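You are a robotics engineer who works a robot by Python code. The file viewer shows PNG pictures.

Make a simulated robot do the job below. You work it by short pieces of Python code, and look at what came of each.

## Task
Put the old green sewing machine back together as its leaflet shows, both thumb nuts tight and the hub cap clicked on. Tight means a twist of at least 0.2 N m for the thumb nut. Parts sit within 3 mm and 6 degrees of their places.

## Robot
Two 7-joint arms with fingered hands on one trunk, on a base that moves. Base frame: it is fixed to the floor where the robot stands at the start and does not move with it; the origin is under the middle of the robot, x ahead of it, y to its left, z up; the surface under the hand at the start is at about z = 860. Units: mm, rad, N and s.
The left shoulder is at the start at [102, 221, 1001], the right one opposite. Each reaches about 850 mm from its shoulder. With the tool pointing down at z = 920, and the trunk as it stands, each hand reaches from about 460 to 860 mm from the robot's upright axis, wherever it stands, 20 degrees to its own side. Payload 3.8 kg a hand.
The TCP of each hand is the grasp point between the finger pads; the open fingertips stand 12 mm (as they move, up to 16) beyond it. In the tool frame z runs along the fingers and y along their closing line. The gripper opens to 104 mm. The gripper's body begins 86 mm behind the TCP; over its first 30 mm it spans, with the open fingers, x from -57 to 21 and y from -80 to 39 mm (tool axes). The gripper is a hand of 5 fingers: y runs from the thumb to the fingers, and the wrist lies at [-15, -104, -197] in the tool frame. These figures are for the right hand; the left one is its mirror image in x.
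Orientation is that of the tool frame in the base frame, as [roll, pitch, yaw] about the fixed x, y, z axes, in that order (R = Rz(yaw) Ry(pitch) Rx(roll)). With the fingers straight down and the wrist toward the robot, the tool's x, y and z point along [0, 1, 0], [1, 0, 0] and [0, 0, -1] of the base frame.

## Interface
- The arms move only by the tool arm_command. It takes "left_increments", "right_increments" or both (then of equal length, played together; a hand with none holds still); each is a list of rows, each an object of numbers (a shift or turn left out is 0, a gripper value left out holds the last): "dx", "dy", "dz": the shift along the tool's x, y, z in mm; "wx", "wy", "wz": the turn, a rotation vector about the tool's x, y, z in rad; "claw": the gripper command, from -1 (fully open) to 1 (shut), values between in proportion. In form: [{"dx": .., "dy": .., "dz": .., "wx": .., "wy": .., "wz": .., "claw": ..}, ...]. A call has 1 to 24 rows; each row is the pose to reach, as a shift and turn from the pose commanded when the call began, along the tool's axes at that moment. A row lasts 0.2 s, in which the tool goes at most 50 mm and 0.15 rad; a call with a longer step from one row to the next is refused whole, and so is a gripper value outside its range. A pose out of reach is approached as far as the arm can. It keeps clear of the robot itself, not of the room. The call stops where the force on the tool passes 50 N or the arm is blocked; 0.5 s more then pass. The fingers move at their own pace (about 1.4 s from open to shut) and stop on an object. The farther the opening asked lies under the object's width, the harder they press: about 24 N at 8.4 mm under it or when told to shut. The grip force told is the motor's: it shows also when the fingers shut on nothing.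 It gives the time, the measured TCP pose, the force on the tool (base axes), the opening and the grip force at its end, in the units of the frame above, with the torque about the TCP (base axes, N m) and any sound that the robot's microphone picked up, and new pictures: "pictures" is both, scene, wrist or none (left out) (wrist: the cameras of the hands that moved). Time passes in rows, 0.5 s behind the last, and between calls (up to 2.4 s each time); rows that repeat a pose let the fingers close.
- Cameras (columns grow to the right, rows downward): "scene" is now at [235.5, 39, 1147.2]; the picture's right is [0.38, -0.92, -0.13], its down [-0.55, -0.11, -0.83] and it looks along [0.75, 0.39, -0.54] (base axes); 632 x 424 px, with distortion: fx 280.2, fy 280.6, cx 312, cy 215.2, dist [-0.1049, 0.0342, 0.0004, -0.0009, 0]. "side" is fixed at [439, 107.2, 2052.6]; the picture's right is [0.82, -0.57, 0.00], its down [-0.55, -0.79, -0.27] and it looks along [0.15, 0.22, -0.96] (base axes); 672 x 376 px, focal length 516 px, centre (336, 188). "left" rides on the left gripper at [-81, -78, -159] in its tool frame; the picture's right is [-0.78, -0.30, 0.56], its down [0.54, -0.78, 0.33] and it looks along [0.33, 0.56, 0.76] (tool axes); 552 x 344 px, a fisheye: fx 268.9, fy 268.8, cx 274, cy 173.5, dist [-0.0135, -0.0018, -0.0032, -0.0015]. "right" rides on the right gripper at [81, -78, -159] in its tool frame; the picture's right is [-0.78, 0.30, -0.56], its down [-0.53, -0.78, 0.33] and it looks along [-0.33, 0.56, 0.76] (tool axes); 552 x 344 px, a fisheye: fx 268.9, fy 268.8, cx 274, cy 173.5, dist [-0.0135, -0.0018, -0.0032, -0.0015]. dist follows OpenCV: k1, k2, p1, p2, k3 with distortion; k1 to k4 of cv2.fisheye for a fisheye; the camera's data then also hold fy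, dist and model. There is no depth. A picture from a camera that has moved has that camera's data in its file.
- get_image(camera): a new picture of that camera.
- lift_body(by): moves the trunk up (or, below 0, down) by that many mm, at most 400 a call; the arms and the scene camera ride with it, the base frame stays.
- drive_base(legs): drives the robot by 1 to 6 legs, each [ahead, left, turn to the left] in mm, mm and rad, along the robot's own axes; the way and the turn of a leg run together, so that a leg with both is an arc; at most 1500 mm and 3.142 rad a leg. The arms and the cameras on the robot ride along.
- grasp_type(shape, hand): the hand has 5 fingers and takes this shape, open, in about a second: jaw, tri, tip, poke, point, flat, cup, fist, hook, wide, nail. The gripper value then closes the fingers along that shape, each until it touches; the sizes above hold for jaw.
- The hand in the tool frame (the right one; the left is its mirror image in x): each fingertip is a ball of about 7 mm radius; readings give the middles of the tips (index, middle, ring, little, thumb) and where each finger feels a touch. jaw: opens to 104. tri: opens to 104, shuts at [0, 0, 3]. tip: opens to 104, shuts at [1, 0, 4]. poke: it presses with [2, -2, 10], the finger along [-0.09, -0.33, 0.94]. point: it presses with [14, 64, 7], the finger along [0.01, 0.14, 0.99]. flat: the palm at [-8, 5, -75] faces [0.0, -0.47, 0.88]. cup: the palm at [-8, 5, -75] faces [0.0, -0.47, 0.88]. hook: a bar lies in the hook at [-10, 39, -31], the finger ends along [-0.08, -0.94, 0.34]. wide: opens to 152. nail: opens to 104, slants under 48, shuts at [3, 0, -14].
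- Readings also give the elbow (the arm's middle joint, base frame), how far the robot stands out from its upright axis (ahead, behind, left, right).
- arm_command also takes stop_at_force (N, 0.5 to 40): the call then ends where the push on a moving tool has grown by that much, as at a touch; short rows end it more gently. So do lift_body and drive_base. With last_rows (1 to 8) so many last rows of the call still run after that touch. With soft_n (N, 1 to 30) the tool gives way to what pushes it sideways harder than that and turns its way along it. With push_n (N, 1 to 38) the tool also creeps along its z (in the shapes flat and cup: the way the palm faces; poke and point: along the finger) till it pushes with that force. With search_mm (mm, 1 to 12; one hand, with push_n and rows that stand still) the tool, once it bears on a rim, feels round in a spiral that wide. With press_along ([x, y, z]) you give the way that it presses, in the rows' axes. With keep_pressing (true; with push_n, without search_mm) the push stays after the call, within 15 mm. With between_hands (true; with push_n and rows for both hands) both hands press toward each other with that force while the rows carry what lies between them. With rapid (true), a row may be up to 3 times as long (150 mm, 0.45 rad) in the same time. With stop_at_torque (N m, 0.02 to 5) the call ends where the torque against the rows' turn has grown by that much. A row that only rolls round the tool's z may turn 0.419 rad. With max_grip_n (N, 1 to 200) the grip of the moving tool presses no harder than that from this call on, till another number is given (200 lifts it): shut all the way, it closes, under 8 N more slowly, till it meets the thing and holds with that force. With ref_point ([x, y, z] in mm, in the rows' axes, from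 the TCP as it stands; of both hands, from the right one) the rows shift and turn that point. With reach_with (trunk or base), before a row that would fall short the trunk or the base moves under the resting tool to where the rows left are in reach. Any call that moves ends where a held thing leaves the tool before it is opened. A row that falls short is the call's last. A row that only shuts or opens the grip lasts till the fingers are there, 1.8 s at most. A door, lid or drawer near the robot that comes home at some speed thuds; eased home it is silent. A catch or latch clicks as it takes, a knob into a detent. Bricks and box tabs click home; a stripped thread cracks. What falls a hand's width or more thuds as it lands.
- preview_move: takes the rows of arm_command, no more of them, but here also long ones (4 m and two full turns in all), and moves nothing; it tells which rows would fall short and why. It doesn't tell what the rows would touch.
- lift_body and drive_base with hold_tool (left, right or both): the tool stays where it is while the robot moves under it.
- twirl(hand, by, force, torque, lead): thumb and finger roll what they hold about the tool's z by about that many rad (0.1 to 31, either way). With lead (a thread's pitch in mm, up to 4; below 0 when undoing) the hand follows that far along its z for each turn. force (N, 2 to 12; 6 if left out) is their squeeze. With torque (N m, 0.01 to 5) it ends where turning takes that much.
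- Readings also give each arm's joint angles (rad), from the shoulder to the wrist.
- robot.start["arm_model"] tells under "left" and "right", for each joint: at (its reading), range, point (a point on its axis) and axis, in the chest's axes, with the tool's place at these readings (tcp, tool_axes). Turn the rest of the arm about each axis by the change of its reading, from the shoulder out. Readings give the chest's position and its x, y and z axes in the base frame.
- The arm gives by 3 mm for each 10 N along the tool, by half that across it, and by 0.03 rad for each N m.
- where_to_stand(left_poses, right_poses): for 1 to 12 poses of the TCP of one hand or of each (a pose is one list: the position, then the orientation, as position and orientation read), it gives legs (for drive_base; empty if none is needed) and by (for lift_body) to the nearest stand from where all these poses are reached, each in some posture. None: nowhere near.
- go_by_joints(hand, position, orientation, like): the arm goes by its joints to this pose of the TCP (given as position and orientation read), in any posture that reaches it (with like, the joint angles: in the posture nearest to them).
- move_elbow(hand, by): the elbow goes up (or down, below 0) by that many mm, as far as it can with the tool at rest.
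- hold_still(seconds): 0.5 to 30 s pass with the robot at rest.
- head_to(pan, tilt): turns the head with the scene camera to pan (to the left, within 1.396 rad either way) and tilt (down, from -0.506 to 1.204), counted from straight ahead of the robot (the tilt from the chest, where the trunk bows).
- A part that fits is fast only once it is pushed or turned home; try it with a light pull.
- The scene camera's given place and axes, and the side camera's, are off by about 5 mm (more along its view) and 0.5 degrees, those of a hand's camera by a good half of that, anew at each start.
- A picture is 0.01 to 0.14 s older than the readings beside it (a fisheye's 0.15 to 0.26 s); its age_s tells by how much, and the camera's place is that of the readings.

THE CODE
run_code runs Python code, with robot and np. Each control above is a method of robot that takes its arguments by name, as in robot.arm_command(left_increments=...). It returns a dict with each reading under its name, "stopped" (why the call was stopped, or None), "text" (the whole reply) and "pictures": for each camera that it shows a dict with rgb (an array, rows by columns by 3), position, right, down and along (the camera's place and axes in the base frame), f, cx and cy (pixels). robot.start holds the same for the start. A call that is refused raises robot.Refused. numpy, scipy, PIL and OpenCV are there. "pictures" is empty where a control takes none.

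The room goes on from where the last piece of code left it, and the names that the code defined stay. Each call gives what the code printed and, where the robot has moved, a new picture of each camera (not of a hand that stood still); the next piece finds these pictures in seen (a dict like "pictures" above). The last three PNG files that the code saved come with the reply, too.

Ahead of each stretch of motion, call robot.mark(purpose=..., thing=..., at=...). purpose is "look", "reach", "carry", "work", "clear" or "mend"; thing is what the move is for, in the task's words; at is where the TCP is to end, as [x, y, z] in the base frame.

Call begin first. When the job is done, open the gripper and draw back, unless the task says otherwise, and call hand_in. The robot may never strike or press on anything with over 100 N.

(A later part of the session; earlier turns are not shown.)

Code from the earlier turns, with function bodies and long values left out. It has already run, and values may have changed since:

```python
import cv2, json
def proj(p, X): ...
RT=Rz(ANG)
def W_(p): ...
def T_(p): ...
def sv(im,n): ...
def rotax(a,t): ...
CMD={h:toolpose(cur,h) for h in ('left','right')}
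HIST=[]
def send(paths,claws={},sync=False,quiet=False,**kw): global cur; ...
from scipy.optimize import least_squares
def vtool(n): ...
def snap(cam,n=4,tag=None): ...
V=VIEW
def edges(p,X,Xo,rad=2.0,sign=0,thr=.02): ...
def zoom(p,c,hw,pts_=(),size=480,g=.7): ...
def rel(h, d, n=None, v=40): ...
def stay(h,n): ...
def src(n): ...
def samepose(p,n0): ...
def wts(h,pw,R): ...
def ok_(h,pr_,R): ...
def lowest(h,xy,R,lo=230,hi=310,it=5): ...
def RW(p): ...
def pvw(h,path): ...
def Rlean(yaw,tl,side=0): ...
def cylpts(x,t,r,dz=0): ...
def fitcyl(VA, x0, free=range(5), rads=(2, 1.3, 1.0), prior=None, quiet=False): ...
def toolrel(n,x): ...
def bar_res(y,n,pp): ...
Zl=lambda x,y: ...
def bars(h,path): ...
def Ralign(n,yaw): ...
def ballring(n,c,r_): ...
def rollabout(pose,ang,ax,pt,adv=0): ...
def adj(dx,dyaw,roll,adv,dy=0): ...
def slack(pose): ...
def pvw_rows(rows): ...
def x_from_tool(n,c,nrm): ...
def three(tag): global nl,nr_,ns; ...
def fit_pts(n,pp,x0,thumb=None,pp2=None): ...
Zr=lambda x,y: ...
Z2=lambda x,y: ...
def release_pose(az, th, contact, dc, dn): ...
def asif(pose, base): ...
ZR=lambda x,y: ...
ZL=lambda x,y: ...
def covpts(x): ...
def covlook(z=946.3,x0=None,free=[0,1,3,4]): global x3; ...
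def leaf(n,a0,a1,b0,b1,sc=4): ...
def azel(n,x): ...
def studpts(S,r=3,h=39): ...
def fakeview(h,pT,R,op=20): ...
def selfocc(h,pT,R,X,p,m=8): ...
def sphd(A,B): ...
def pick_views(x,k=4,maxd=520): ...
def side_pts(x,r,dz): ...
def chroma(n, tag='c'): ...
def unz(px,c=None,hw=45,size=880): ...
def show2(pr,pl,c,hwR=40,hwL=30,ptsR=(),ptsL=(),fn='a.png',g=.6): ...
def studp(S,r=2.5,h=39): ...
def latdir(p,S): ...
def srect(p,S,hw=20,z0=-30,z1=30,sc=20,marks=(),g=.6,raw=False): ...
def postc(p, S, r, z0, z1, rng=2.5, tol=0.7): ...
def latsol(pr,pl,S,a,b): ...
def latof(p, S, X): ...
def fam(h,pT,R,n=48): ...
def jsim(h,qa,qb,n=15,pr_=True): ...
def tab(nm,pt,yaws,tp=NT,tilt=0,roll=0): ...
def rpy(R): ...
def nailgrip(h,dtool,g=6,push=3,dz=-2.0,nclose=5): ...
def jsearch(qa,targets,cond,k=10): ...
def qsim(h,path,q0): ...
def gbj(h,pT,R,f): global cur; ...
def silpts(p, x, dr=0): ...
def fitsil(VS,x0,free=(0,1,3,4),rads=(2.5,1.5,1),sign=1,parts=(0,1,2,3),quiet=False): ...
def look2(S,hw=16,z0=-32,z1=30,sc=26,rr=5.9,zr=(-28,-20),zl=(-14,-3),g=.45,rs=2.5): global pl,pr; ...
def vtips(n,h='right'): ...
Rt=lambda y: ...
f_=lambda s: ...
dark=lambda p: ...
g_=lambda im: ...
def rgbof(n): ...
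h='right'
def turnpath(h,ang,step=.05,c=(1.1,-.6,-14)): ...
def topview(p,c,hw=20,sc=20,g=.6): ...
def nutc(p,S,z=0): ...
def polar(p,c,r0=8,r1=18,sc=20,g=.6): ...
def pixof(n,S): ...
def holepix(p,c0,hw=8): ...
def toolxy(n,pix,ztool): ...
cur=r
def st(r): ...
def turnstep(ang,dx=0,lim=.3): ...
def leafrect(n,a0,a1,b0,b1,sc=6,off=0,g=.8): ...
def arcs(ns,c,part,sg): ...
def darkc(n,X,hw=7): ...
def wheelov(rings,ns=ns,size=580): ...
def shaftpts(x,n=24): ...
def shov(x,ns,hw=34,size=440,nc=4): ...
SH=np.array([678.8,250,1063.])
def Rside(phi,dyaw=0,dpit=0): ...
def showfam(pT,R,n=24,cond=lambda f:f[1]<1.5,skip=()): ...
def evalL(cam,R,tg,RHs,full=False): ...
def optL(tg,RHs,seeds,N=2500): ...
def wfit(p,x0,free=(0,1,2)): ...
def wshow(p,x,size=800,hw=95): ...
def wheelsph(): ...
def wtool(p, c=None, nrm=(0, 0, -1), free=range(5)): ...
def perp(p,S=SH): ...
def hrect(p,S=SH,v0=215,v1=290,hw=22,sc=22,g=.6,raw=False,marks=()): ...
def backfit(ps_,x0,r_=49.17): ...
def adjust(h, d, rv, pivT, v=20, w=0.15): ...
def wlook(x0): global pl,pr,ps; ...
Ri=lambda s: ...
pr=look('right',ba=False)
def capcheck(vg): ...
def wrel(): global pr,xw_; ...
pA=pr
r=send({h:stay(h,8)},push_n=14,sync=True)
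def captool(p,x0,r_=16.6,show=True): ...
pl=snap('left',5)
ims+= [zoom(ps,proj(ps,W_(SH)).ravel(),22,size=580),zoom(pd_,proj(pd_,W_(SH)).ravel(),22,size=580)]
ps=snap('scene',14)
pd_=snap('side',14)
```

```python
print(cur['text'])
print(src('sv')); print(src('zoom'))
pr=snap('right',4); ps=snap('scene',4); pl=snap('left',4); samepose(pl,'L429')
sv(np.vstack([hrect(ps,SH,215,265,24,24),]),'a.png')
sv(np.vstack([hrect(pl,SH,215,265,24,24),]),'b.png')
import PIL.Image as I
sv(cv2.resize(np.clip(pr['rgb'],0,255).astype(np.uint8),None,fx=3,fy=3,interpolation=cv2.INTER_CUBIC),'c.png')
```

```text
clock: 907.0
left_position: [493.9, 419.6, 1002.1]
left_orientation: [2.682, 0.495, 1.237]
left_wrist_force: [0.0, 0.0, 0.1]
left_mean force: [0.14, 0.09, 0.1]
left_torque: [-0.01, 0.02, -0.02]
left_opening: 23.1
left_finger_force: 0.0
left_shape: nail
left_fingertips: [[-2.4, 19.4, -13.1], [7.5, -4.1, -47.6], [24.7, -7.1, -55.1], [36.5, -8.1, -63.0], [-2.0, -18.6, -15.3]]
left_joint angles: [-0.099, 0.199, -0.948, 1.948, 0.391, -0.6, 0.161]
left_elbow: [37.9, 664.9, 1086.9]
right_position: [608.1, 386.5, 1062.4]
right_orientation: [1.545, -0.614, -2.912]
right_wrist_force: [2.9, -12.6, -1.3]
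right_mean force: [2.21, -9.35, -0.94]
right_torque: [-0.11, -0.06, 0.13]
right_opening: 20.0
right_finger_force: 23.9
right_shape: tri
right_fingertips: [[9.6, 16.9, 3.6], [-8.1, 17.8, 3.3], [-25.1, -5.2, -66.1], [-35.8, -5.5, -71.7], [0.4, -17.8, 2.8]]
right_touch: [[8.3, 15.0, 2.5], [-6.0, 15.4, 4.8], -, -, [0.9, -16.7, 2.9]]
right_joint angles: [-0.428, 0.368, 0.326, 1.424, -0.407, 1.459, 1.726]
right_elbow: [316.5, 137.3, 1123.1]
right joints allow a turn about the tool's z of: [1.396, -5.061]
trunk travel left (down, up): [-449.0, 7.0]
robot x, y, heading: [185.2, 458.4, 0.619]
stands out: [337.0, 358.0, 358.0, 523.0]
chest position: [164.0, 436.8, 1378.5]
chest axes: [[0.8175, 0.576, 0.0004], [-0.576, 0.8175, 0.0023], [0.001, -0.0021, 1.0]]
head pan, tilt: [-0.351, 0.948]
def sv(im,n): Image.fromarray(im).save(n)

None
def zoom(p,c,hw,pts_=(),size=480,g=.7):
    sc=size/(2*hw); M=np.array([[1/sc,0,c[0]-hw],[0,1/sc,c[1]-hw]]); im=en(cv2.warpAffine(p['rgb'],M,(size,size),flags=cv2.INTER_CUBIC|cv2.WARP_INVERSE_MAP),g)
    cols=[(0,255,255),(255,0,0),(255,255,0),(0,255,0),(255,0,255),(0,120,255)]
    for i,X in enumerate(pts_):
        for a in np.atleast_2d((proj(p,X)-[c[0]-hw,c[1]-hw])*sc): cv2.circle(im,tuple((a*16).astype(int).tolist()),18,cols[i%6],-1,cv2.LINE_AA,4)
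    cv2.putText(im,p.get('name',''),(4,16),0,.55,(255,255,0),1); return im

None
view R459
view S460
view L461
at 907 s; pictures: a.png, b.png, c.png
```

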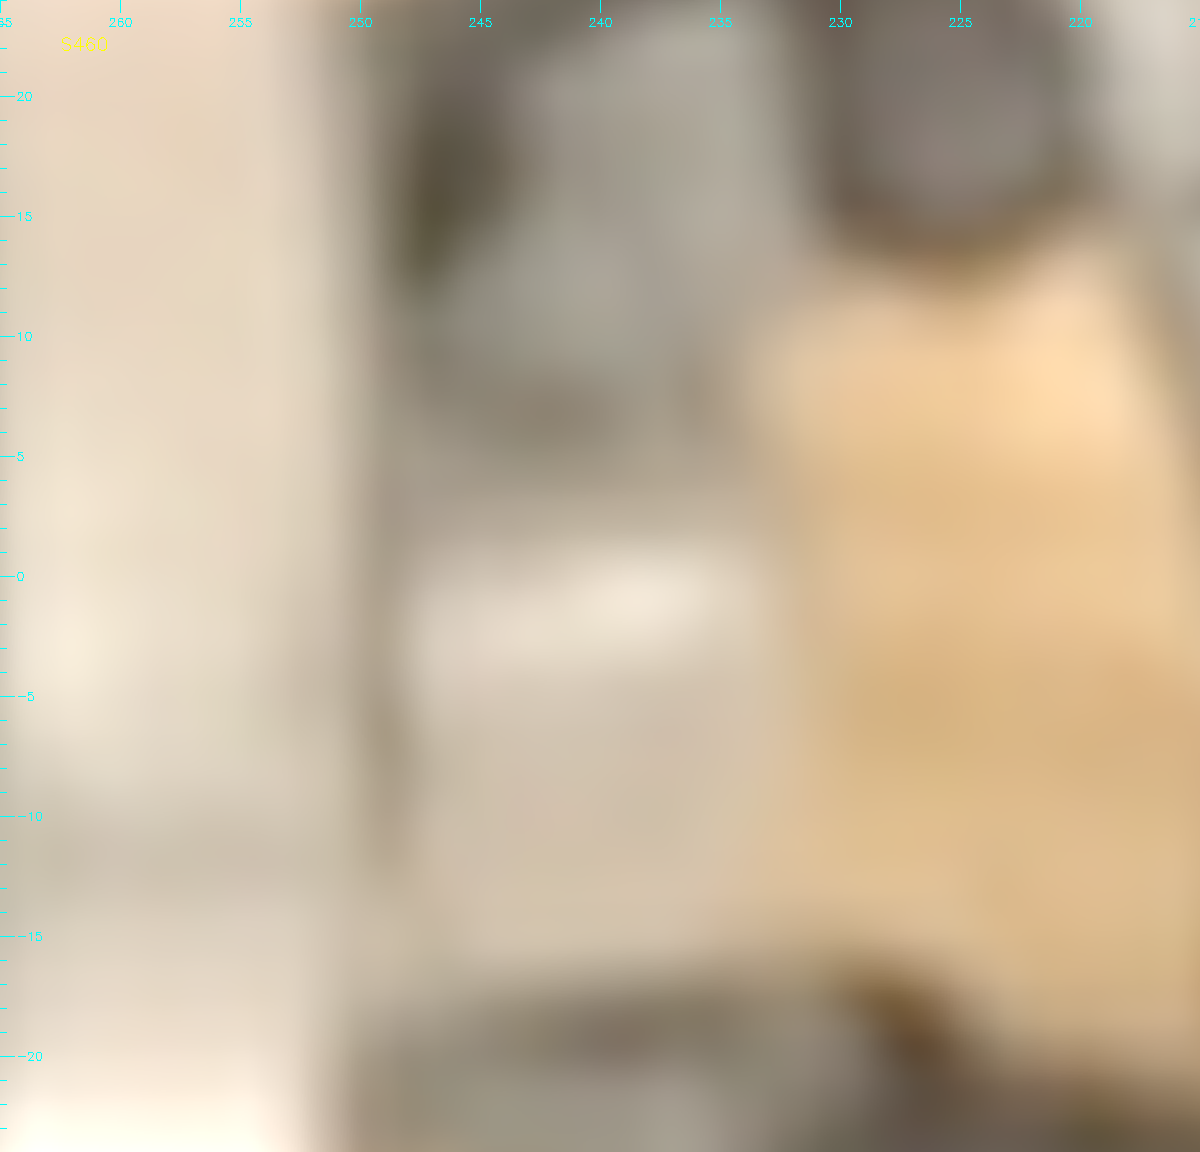

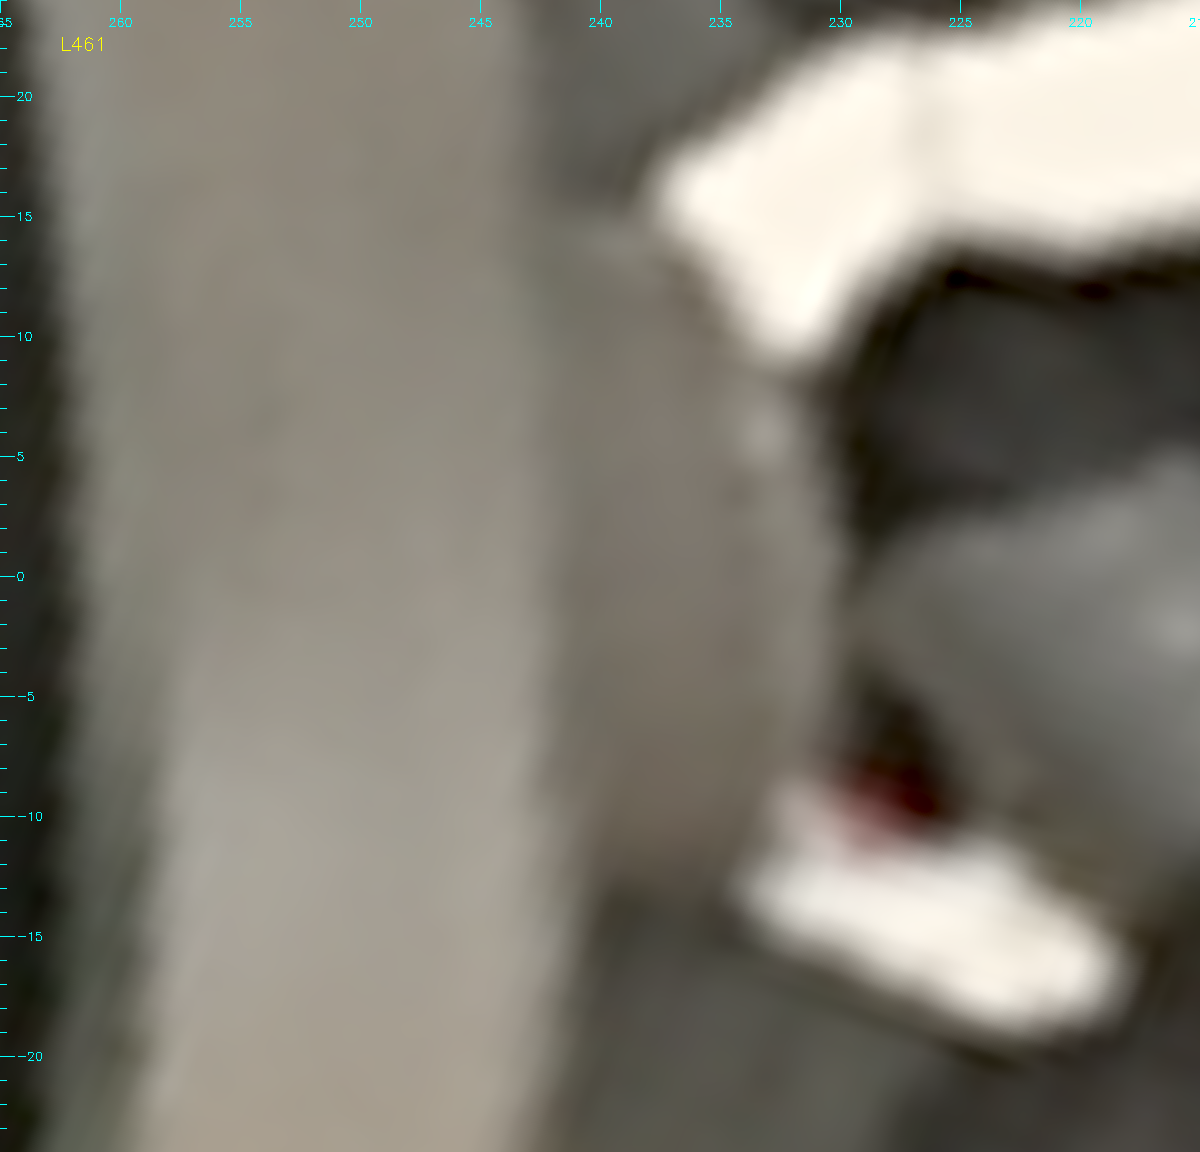

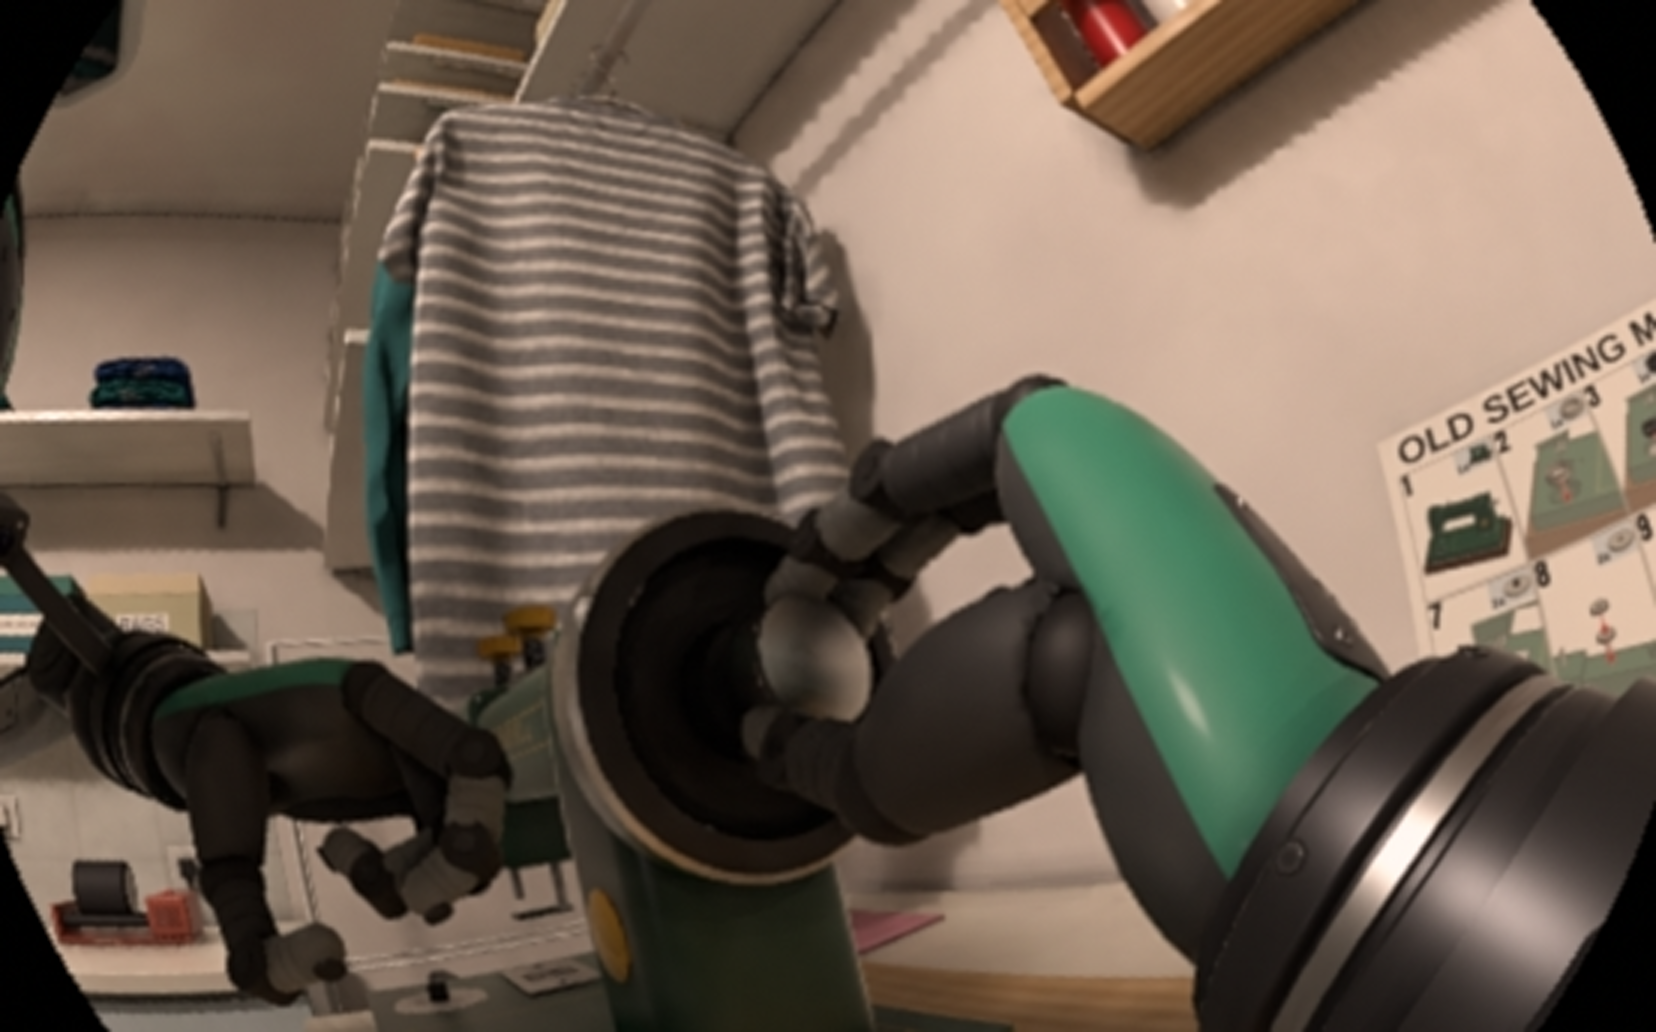

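```python
for r in HIST[-22:]:
    print('%.1f'%r['clock'],T_(r['right_position']).round(1),'F',T_(r['right_wrist_force']).round(1),'open',r['right_opening'],r['right_finger_force'],np.array(r['right_fingertips'])[[0,1,4]].tolist(),r['right_touch'],r['stopped'])
```

```text
Traceback (most recent call last):
  File "code509", line 2, in <module>
    print('%.1f'%r['clock'],T_(r['right_position']).round(1),'F',T_(r['right_wrist_force']).round(1),'open',r['right_opening'],r['right_finger_force'],np.array(r['right_fingertips'])[[0,1,4]].tolist(),r['right_touch'],r['stopped'])
                                                                                                                                                                                                         ~^^^^^^^^^^^^^^^
KeyError: 'right_touch'
at 907 s; pictures: none, as the robot has not moved
```

```python
for r in HIST[-22:]:
    print('%.1f'%r['clock'],T_(r['right_position']).round(1),'F',T_(r['right_wrist_force']).round(1),'open',r['right_opening'],r['right_finger_force'],np.array(r['right_fingertips'])[[0,1,4]].tolist(),r.get('right_touch'),r['stopped'])
```

```text
867.6 [821.8 345.7 944.5] F [-0.2  0.2  0.4] open 40.3 0.0 [[8.9, 26.9, 4.0], [-8.6, 27.0, 4.0], [0.1, -28.2, 3.0]] None None
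869.0 [821.9 340.5 905.9] F [ 0.1 -0.2 -0.4] open 34.3 0.1 [[9.2, 25.9, 4.1], [-9.3, 25.2, 3.9], [0.4, -25.5, 3.1]] None None
870.8 [822.  343.8 895. ] F [-0.3 -0.3  0.2] open 38.0 0.1 [[9.2, 25.9, 4.1], [-9.3, 25.2, 3.9], [0.3, -26.4, 1.9]] [None, [-13.1, 24.2, 12.4], None, None, None] stopped in row 5 (right hand): the force on the tool changed by as much as was asked; the commanded pose now lies on the row's line, as far along as the tool got
872.5 [821.7 343.4 895. ] F [2.6 0.3 0.3] open 24.2 24.0 [[9.2, 21.0, 4.1], [-8.0, 20.5, 4.6], [0.4, -20.8, 2.7]] [[7.7, 16.9, 4.5], [-5.5, 16.9, 5.2], None, None, [1.1, -17.0, 3.2]] None
873.7 [821.8 341.  920.9] F [-0.9  0.1 -5.4] open 23.7 23.8 [[9.3, 21.4, 4.1], [-8.6, 20.6, 4.5], [0.4, -20.8, 2.7]] [[9.1, 16.8, 3.4], [-5.5, 17.4, 3.1], None, None, [0.7, -16.5, 3.8]] None
877.5 [ 768.4  206.9 1042.1] F [ 0.3 -0.2 -4.6] open 22.8 23.6 [[10.6, 19.5, 3.6], [-9.1, 19.6, 3.5], [1.8, -21.5, 2.6]] [[8.7, 16.0, 3.8], [-6.0, 15.7, 4.4], None, None, [1.0, -16.5, 2.7]] None
880.1 [ 682.1  211.6 1062.3] F [ 0.3 -1.2 -5. ] open 23.0 23.9 [[9.1, 20.1, 3.8], [-9.5, 18.8, 4.3], [-1.2, -21.5, 2.9]] [[8.0, 15.9, 4.2], [-6.8, 15.0, 3.4], None, None, [-0.1, -16.9, 3.0]] None
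881.5 [ 678.3  222.1 1061.8] F [-0.3  0.3 -4.8] open 23.0 24.0 [[9.1, 20.1, 3.8], [-9.5, 18.8, 4.3], [-1.2, -21.5, 2.9]] [[8.0, 15.6, 3.7], [-7.2, 14.6, 4.8], None, None, [-0.5, -17.0, 3.3]] None
883.4 [ 678.6  233.7 1061.1] F [ 0.2 -0.3 -4. ] open 22.7 23.7 [[9.1, 20.1, 3.8], [-8.9, 19.7, 4.1], [-1.2, -21.5, 2.9]] [[8.4, 16.4, 3.8], [-6.0, 15.9, 4.9], None, None, [-0.3, -17.3, 3.3]] None
885.9 [ 679.4  255.7 1061.8] F [ 0.1 -2.1 -5.1] open 22.6 24.0 [[8.3, 20.1, 3.5], [-10.1, 18.0, 4.2], [0.3, -22.4, 3.5]] [[7.7, 16.3, 4.0], [-7.1, 15.2, 4.0], None, None, [0.6, -18.3, 2.5]] stopped in row 9 (right hand): the force on the tool changed by as much as was asked; the commanded pose now lies on the row's line, as far along as the tool got
887.1 [ 677.6  256.3 1060.7] F [-0.2 -8.  -2.8] open 22.9 23.7 [[8.8, 19.3, 3.5], [-10.1, 18.0, 4.2], [-1.2, -22.4, 2.1]] [[7.7, 16.8, 3.9], [-6.7, 15.3, 4.6], None, None, [0.5, -19.2, 3.8]] None
888.0 [ 678.1  257.1 1062.2] F [ 0.9 -6.9 -0.2] open 33.3 0.1 [[9.1, 23.2, 4.2], [-9.9, 21.8, 4.1], [-0.9, -25.2, 2.7]] [None, [-13.5, 18.8, 11.0], None, None, [1.2, -25.9, 8.5]] None
889.5 [ 678.   188.1 1068.2] F [-0.8 -0.1 -1.2] open 40.3 0.0 [[9.1, 28.2, 4.3], [-7.5, 28.3, 4.2], [0.3, -28.6, 3.2]] None None
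892.9 [676.9 -29.2 923.7] F [-0.2 -0.7 -0.5] open 40.0 0.0 [[9.1, 28.2, 4.3], [-7.5, 28.3, 4.2], [0.3, -28.6, 3.2]] None None
894.2 [676.5 -29.  893.9] F [-0.4  0.2  0.3] open 40.0 0.1 [[9.1, 28.2, 4.3], [-7.5, 28.3, 4.2], [0.3, -28.6, 3.2]] None None
895.4 [676.8 -29.2 883.3] F [ 0.4 -1.1 -0.3] open 40.0 0.1 [[9.1, 28.2, 4.3], [-7.5, 28.3, 4.2], [0.3, -28.6, 3.2]] None None
896.5 [676.8 -29.4 883.4] F [ 0.3  0.4 -0.2] open 22.3 13.8 [[9.3, 19.7, 3.6], [-9.1, 19.2, 4.2], [-0.3, -19.8, 3.3]] [[7.2, 15.6, 2.6], [-5.7, 15.9, 5.3], None, None, [-0.4, -15.8, 3.6]] None
897.8 [675.2 -30.  916.1] F [ 0.8  0.4 -0.1] open 22.3 14.0 [[8.2, 18.5, 4.2], [-9.1, 19.2, 4.2], [-1.6, -17.8, 3.0]] [[7.3, 15.5, 3.2], [-6.2, 16.7, 7.4], None, None, [-1.1, -15.8, 2.2]] None
902.1 [ 677.1  217.  1061. ] F [ 0.3 -0.3 -0.6] open 22.3 14.0 [[8.3, 17.6, 3.5], [-10.0, 17.8, 4.2], [-0.4, -19.7, 3.1]] [[6.9, 14.8, 3.3], [-6.4, 14.7, 7.6], None, None, [0.0, -17.2, 2.5]] None
903.3 [ 677.6  233.2 1061.9] F [-0.2 -0.5  0.2] open 22.3 14.1 [[8.3, 17.6, 3.5], [-10.0, 17.8, 4.2], [-0.4, -19.7, 3.1]] [[6.9, 15.8, 2.4], [-6.2, 16.0, 7.3], None, None, [-0.5, -15.9, 1.9]] None
905.2 [ 677.4  238.9 1062.5] F [ 0.3 -3.3  0.1] open 19.3 24.0 [[9.6, 16.9, 3.6], [-7.8, 17.9, 3.0], [-0.6, -18.4, 2.8]] [[8.0, 14.8, 3.2], [-5.2, 16.3, 7.2], None, None, [-0.9, -16.1, 2.1]] stopped in row 7 (right hand): the force on the tool changed by as much as was asked; the commanded pose now lies on the row's line, as far along as the tool got
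907.0 [ 678.6  242.1 1062.4] F [  0.  -12.9  -1.3] open 20.0 23.9 [[9.6, 16.9, 3.6], [-8.1, 17.8, 3.3], [0.4, -17.8, 2.8]] [[8.3, 15.0, 2.5], [-6.0, 15.4, 4.8], None, None, [0.9, -16.7, 2.9]] None
at 907 s; pictures: none, as the robot has not moved
```

```python
for r in HIST[-5:]:
    print('%.1f'%r['clock'],T_(r['right_position']).round(1),'F',T_(r['right_wrist_force']).round(1),'Tq',T_(r['right_torque']).round(3))
print((RT.T@CMD[h][1]).round(3))
print(HIST[-1]['text'][-600:])
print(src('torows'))
```

```text
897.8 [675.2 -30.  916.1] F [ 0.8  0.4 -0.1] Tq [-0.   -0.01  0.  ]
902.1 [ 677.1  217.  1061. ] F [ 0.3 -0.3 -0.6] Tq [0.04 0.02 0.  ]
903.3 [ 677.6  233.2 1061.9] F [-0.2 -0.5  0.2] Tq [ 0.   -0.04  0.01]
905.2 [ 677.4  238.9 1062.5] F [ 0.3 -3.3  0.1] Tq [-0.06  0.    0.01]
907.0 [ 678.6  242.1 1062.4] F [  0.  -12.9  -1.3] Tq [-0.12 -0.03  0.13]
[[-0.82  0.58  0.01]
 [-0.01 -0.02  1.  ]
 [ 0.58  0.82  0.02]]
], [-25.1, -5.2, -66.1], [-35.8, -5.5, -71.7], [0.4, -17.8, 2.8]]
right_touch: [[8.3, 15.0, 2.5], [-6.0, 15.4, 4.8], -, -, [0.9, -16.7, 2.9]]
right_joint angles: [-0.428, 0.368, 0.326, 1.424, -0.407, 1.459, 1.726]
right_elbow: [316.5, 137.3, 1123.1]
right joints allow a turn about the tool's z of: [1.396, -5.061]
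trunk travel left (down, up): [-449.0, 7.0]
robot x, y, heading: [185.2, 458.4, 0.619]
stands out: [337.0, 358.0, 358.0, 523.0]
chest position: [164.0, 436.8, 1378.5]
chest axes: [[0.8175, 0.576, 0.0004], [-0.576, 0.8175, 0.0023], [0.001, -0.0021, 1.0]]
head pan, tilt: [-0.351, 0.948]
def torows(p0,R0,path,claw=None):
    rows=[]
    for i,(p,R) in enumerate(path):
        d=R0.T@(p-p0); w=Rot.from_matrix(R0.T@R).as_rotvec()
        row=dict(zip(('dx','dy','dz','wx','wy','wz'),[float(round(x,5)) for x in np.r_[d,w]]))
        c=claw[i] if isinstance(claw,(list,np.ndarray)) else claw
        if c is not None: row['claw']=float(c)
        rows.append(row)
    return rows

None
at 907 s; pictures: none, as the robot has not moved
```

```python
robot.mark(purpose='work',thing='hub cap',at=W_([676.5,247,1060.5]).tolist())
d=np.array([-.76,0,-.65])*3.0
path=rel(h,d,6); path=path+[path[-1]]*3
r=send({h:path},{},sync=True,push_n=8); print(r['text'][:200]); print([l for l in r['text'].split('\n') if 'sound' in l or 'heard' in l or 'click' in l]); print(r.get('right_touch'))
pr=snap('right',4); ps=snap('scene',4); pl=snap('left',4); samepose(pl,'L429')
sv(np.hstack([hrect(ps,SH,220,260,24,18),hrect(pl,SH,220,260,24,18)]),'a.png')
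c=proj(pr,W_([678,245,1062])[None])[0]
sv(np.hstack([zoom(V['R459'],c,50,size=800,g=.5),zoom(pr,c,50,size=800,g=.5)]),'b.png')
```

```text
right t=909.1 T [ 676.52  247.2  1060.9 ] yaw -2.9 z [0.01 1.   0.03] F [ 2.85 -1.47  2.  ] Tq [ 0.05  0.01 -0.08] open 19.3 grip 23.4 stop: None | cmd-meas [-0.16 -5.1  -0.45] 0.39
    {'left_mean force': [-0.02, 0.22, 0.14], 'right_mean force': [2.7, -2.64, 1.99], 'right_touch': [[9.2, 14.1, 1.9], [-4.8, 16.7, 6.9], None, None, [-0.4, -16.2, 2.6]], "right joints allow a turn about the tool's z of": [1.396, -2.967]}
clock: 909.1
left_position: [494.6, 419.3, 1002.1]
left_orientation: [2.682, 0.497, 1.238]
left_wrist_force: [0.9, -1.0, -0.4]
left_mean force: [-0.02, 0.22, 0.14]
left_torque: [0.04, 0.03, -0.01]
lef
[]
[[9.2, 14.1, 1.9], [-4.8, 16.7, 6.9], None, None, [-0.4, -16.2, 2.6]]
view R462
view S463
view L464
at 909 s; pictures: scene, right, side, a.png, b.png
```

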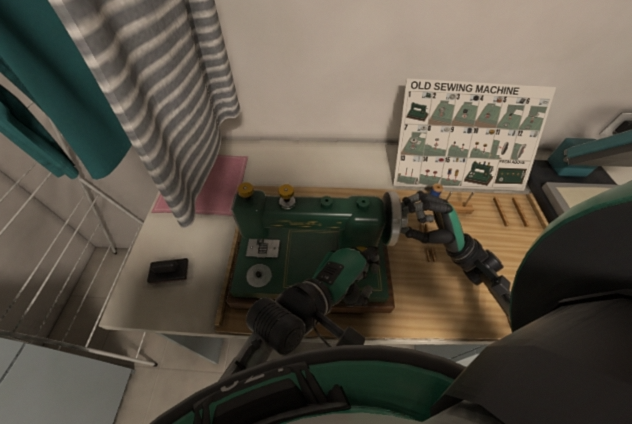

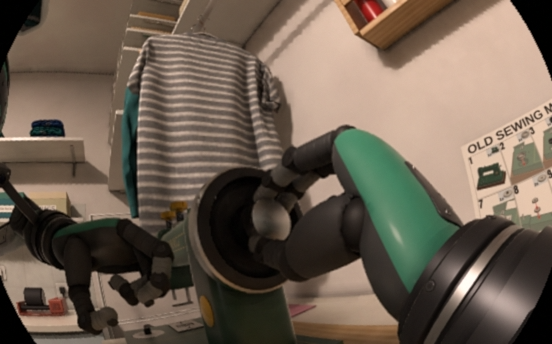

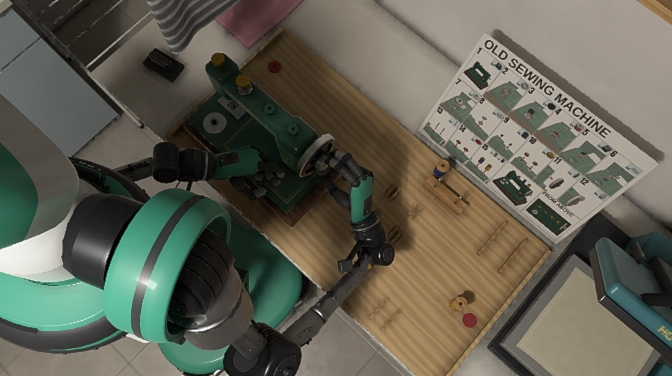

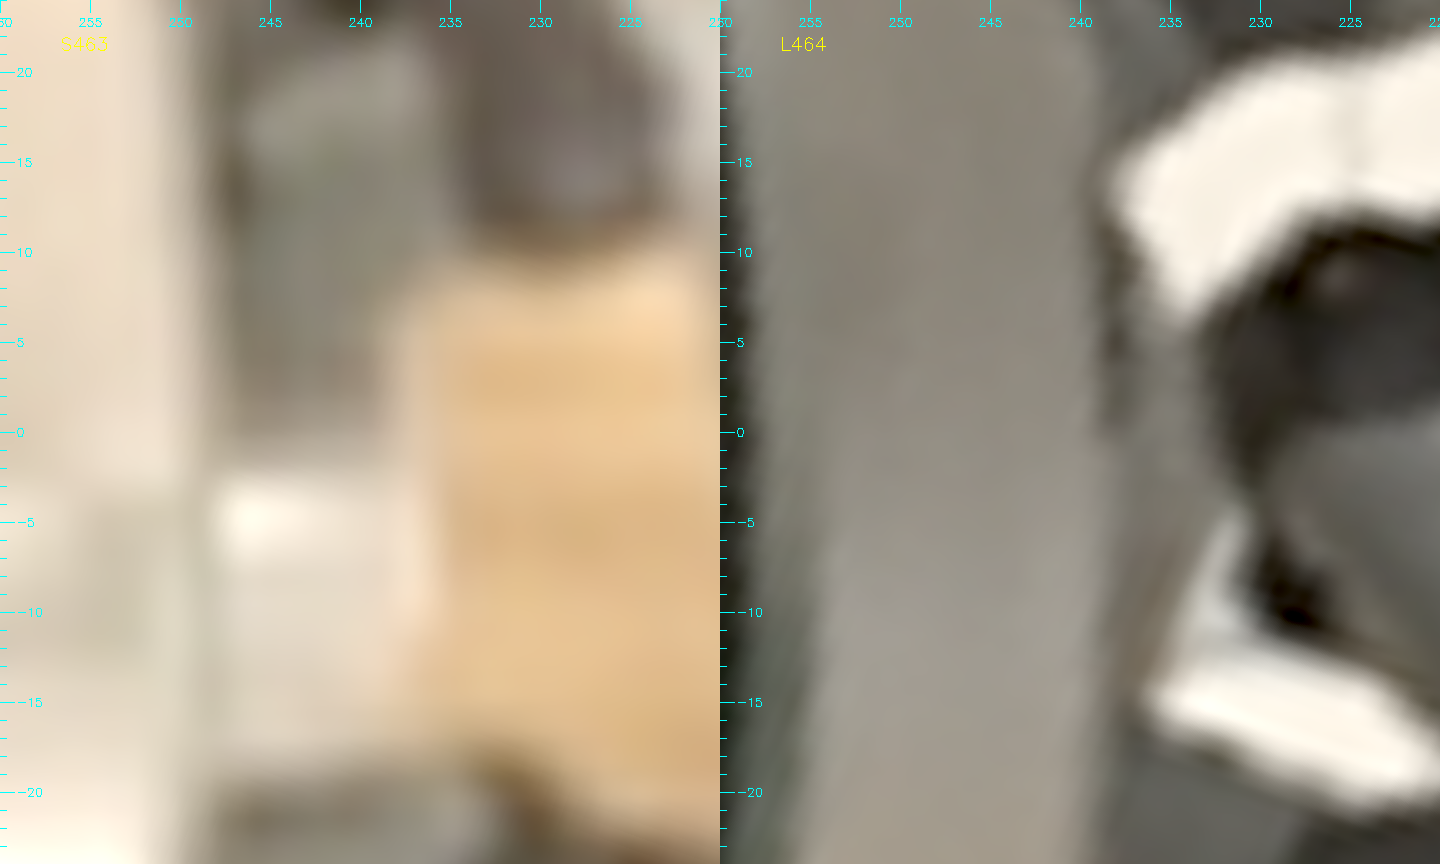

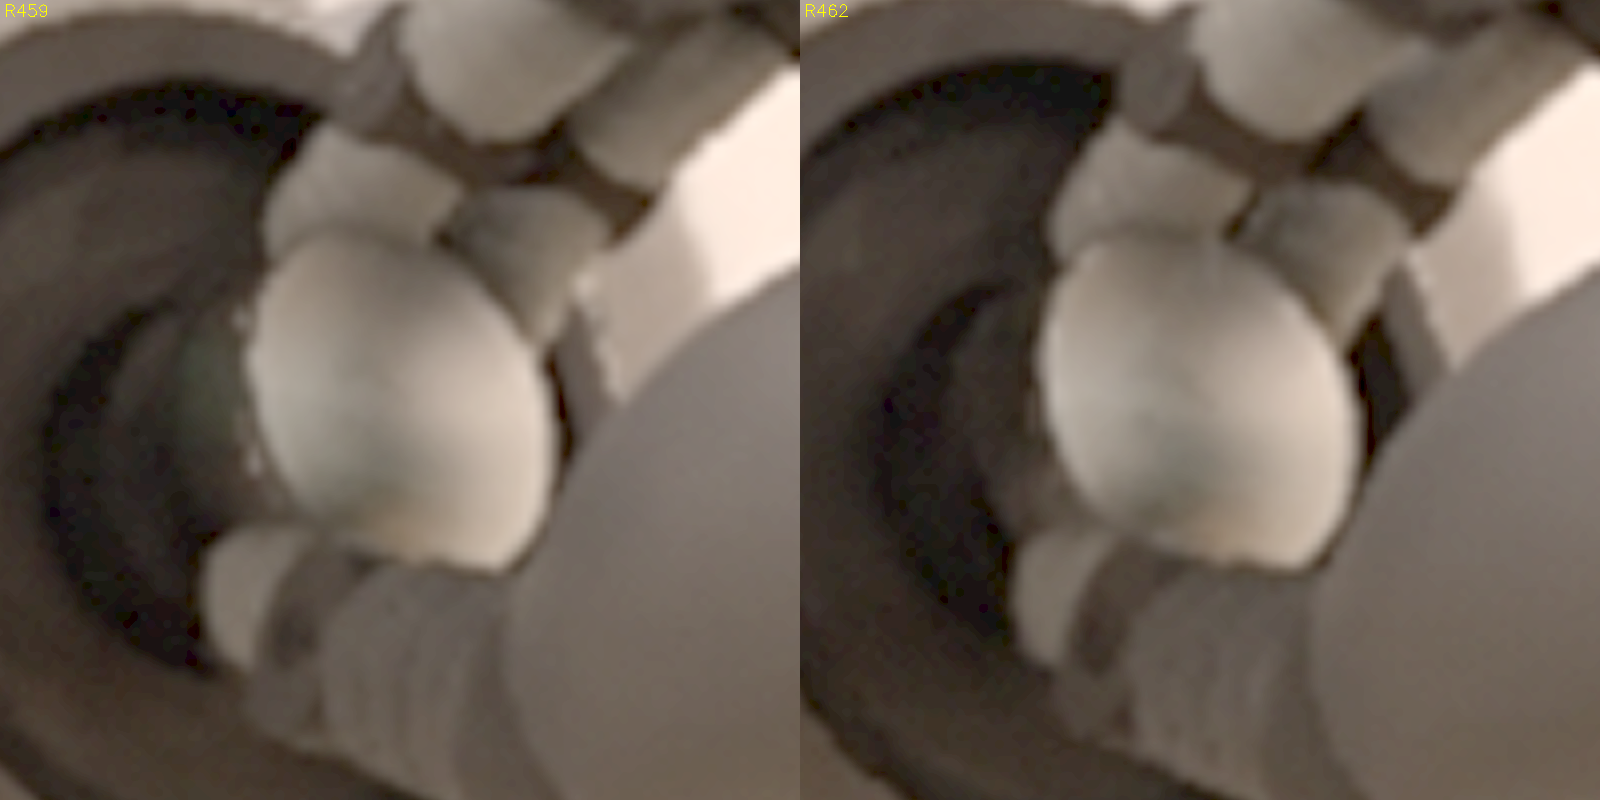

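```python
d=np.array([.8,0,.6])*.8
path=rel(h,d,2); path=path+[path[-1]]*5
r=send({h:path},{},sync=True,push_n=20); print(r['text'][-900:]); print(r.get('right_touch'))
pr=snap('right',4); ps=snap('scene',4); pl=snap('left',4); samepose(pl,'L429')
sv(np.hstack([hrect(ps,SH,220,260,24,18),hrect(pl,SH,220,260,24,18)]),'a.png')
c=proj(pr,W_([678,250,1062])[None])[0]
sv(np.hstack([zoom(V['R462'],c,50,size=800,g=.5),zoom(pr,c,50,size=800,g=.5)]),'b.png')
```

```text
right t=910.6 T [ 676.81  250.73 1061.  ] yaw -3.7 z [0.02 1.   0.03] F [ -0.41 -18.06   0.2 ] Tq [ 0.19 -0.   -0.13] open 19.6 grip 24.1 stop: None | cmd-meas [ 0.35 -3.52  0.38] 0.51
    {'left_mean force': [-0.11, 0.05, 0.03], 'right_mean force': [3.44, -15.56, 1.27], 'right_touch': [[9.0, 13.7, 4.1], [-4.2, 15.6, 7.7], None, None, [0.3, -17.3, 4.3]], "right joints allow a turn about the tool's z of": [1.571, -5.061]}
ition: [604.4, 394.5, 1061.0]
right_orientation: [1.532, -0.612, -2.915]
right_wrist_force: [3.6, -17.7, 0.2]
right_mean force: [3.44, -15.56, 1.27]
right_torque: [0.19, 0.04, -0.13]
right_opening: 19.6
right_finger_force: 24.1
right_shape: tri
right_fingertips: [[9.3, 15.7, 3.7], [-8.0, 17.7, 3.4], [-25.1, -5.2, -66.1], [-35.8, -5.5, -71.7], [1.1, -19.1, 2.9]]
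right_touch: [[9.0, 13.7, 4.1], [-4.2, 15.6, 7.7], -, -, [0.3, -17.3, 4.3]]
right_joint angles: [-0.428, 0.351, 0.314, 1.435, -0.407, 1.447, 1.71]
right_elbow: [316.3, 142.2, 1121.9]
right joints allow a turn about the tool's z of: [1.571, -5.061]
trunk travel left (down, up): [-449.0, 7.0]
robot x, y, heading: [185.2, 458.3, 0.619]
stands out: [338.0, 358.0, 358.0, 513.0]
chest position: [162.9, 435.4, 1377.7]
chest axes: [[0.8176, 0.5758, 0.0011], [-0.5758, 0.8176, 0.0032], [0.0009, -0.0032, 1.0]]
head pan, tilt: [-0.351, 0.948]
[[9.0, 13.7, 4.1], [-4.2, 15.6, 7.7], None, None, [0.3, -17.3, 4.3]]
view R465
view S466
view L467
at 911 s; pictures: scene, right, side, a.png, b.png
```

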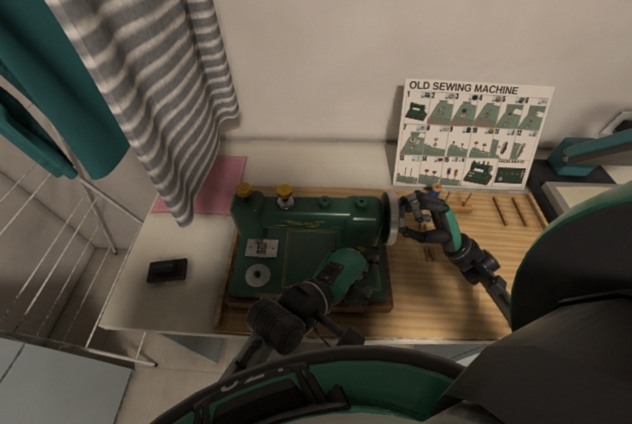

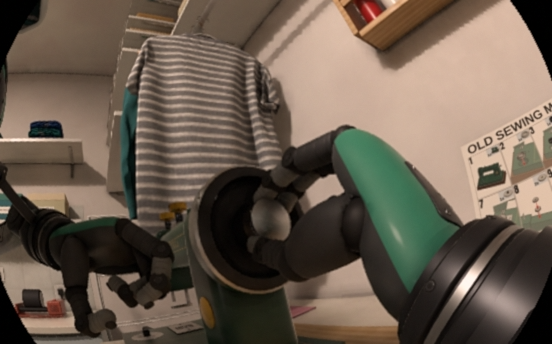

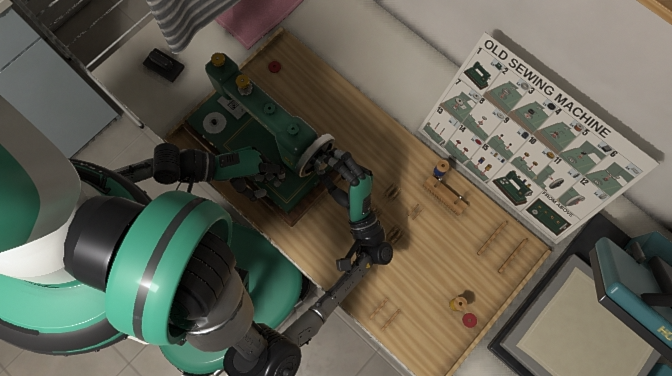

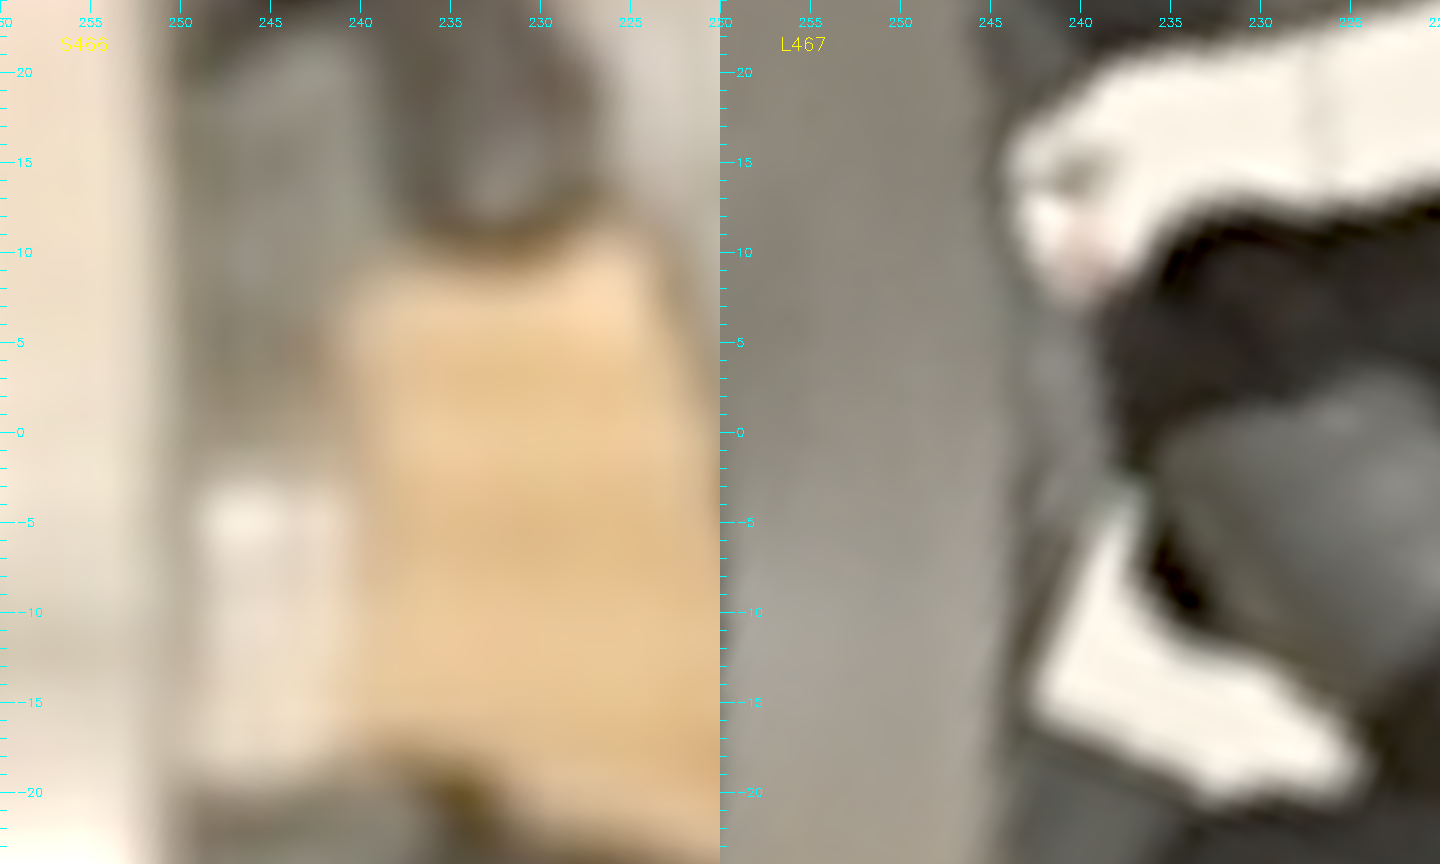

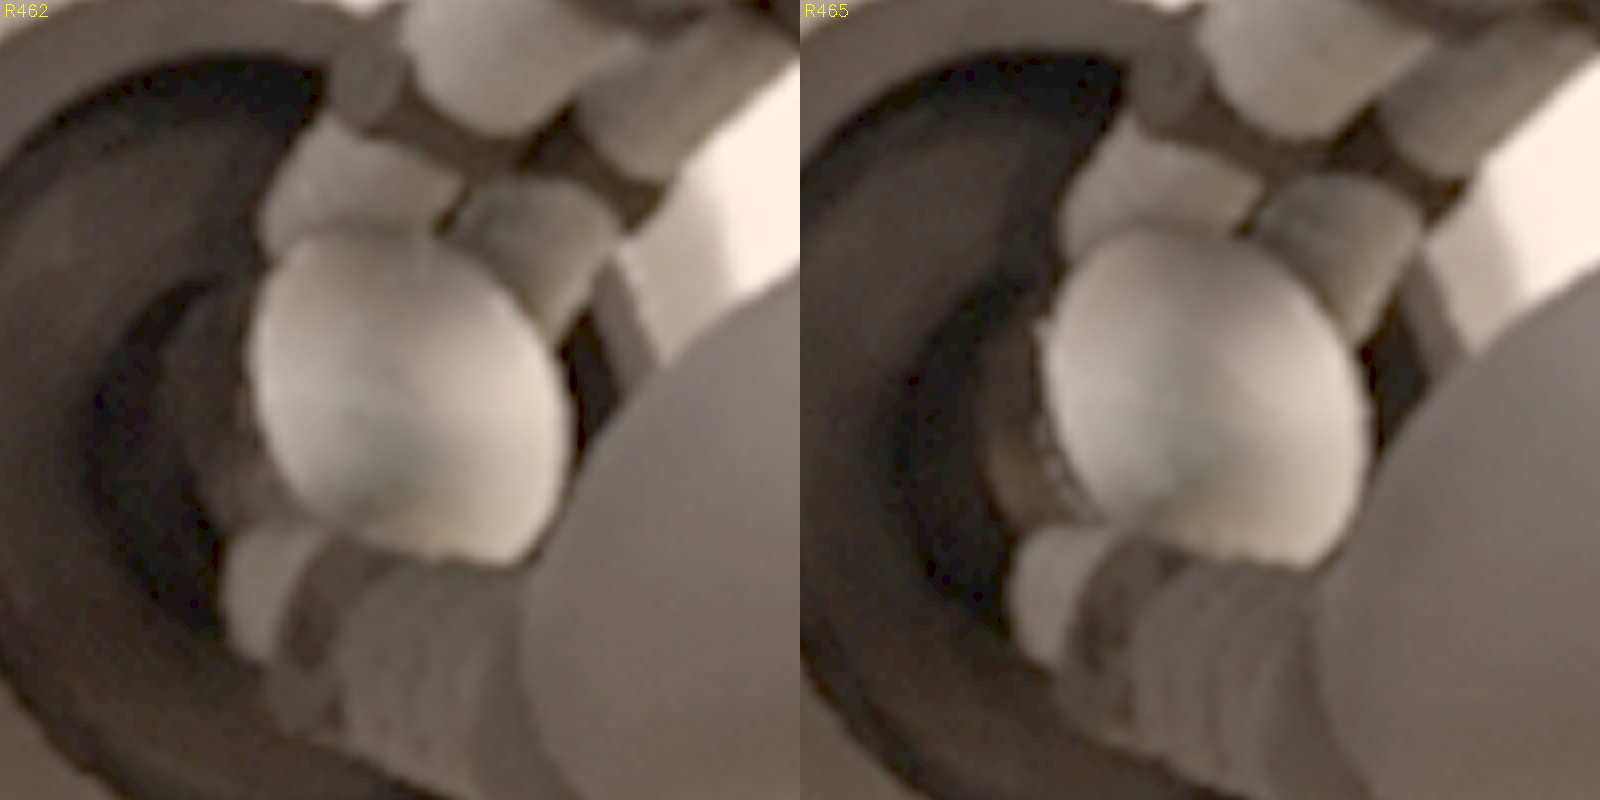

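```python
print(r['text'][:700])
print([ (round(x['clock'],1),[k for k in x if 'sound' in k or 'hear' in k]) for x in HIST if any('sound' in k or 'hear' in k for k in x)])
print([ (round(x['clock'],1),[l for l in x['text'].split('\n') if 'sound' in l.lower() or 'click' in l or 'thud' in l]) for x in HIST if 'click' in x['text'] or 'thud' in x['text'] or 'sound' in x['text']])
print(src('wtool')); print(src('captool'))
print(wrel())
```

```text
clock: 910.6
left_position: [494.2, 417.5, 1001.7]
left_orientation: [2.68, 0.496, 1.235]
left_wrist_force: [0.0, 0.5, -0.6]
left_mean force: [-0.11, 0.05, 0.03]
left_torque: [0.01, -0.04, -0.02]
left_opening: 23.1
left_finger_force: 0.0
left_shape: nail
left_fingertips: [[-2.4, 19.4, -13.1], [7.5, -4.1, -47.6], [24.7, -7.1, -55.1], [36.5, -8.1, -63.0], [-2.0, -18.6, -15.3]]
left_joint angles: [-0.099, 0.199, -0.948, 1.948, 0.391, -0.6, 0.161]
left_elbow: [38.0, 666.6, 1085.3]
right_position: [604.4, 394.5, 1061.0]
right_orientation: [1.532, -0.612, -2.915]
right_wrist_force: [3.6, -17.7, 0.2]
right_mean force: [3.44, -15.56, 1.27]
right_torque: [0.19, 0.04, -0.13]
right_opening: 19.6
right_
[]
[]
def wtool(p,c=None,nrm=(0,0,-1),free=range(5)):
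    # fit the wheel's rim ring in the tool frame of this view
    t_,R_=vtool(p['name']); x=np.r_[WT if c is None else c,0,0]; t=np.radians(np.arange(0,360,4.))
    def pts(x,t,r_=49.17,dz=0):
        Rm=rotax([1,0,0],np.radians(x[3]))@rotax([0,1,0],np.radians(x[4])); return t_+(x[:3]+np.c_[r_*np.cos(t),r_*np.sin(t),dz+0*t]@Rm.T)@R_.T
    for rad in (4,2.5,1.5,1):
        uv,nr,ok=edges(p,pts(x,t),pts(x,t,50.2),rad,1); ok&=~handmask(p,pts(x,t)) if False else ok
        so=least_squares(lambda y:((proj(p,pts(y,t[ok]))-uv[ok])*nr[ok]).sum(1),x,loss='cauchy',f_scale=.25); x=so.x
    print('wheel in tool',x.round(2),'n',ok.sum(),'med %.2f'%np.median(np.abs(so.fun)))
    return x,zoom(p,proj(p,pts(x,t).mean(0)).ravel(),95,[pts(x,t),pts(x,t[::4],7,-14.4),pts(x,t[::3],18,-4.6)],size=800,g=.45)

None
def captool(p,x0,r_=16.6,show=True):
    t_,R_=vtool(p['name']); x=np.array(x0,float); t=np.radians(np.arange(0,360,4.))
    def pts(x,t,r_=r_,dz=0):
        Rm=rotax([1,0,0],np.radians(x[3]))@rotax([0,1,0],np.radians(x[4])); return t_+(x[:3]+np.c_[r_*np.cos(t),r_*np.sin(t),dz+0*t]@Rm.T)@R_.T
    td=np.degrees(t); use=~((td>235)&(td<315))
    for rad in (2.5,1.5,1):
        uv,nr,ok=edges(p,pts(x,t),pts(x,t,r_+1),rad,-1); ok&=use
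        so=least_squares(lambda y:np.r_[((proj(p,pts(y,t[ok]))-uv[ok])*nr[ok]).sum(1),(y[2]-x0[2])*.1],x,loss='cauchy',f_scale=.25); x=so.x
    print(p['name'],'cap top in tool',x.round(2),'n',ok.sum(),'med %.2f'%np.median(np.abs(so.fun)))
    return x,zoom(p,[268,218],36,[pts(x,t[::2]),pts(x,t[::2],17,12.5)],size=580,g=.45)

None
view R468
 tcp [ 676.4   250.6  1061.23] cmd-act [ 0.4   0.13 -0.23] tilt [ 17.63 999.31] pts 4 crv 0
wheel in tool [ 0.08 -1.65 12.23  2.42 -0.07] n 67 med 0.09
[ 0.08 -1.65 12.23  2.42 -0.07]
at 911 s; pictures: b.png
```

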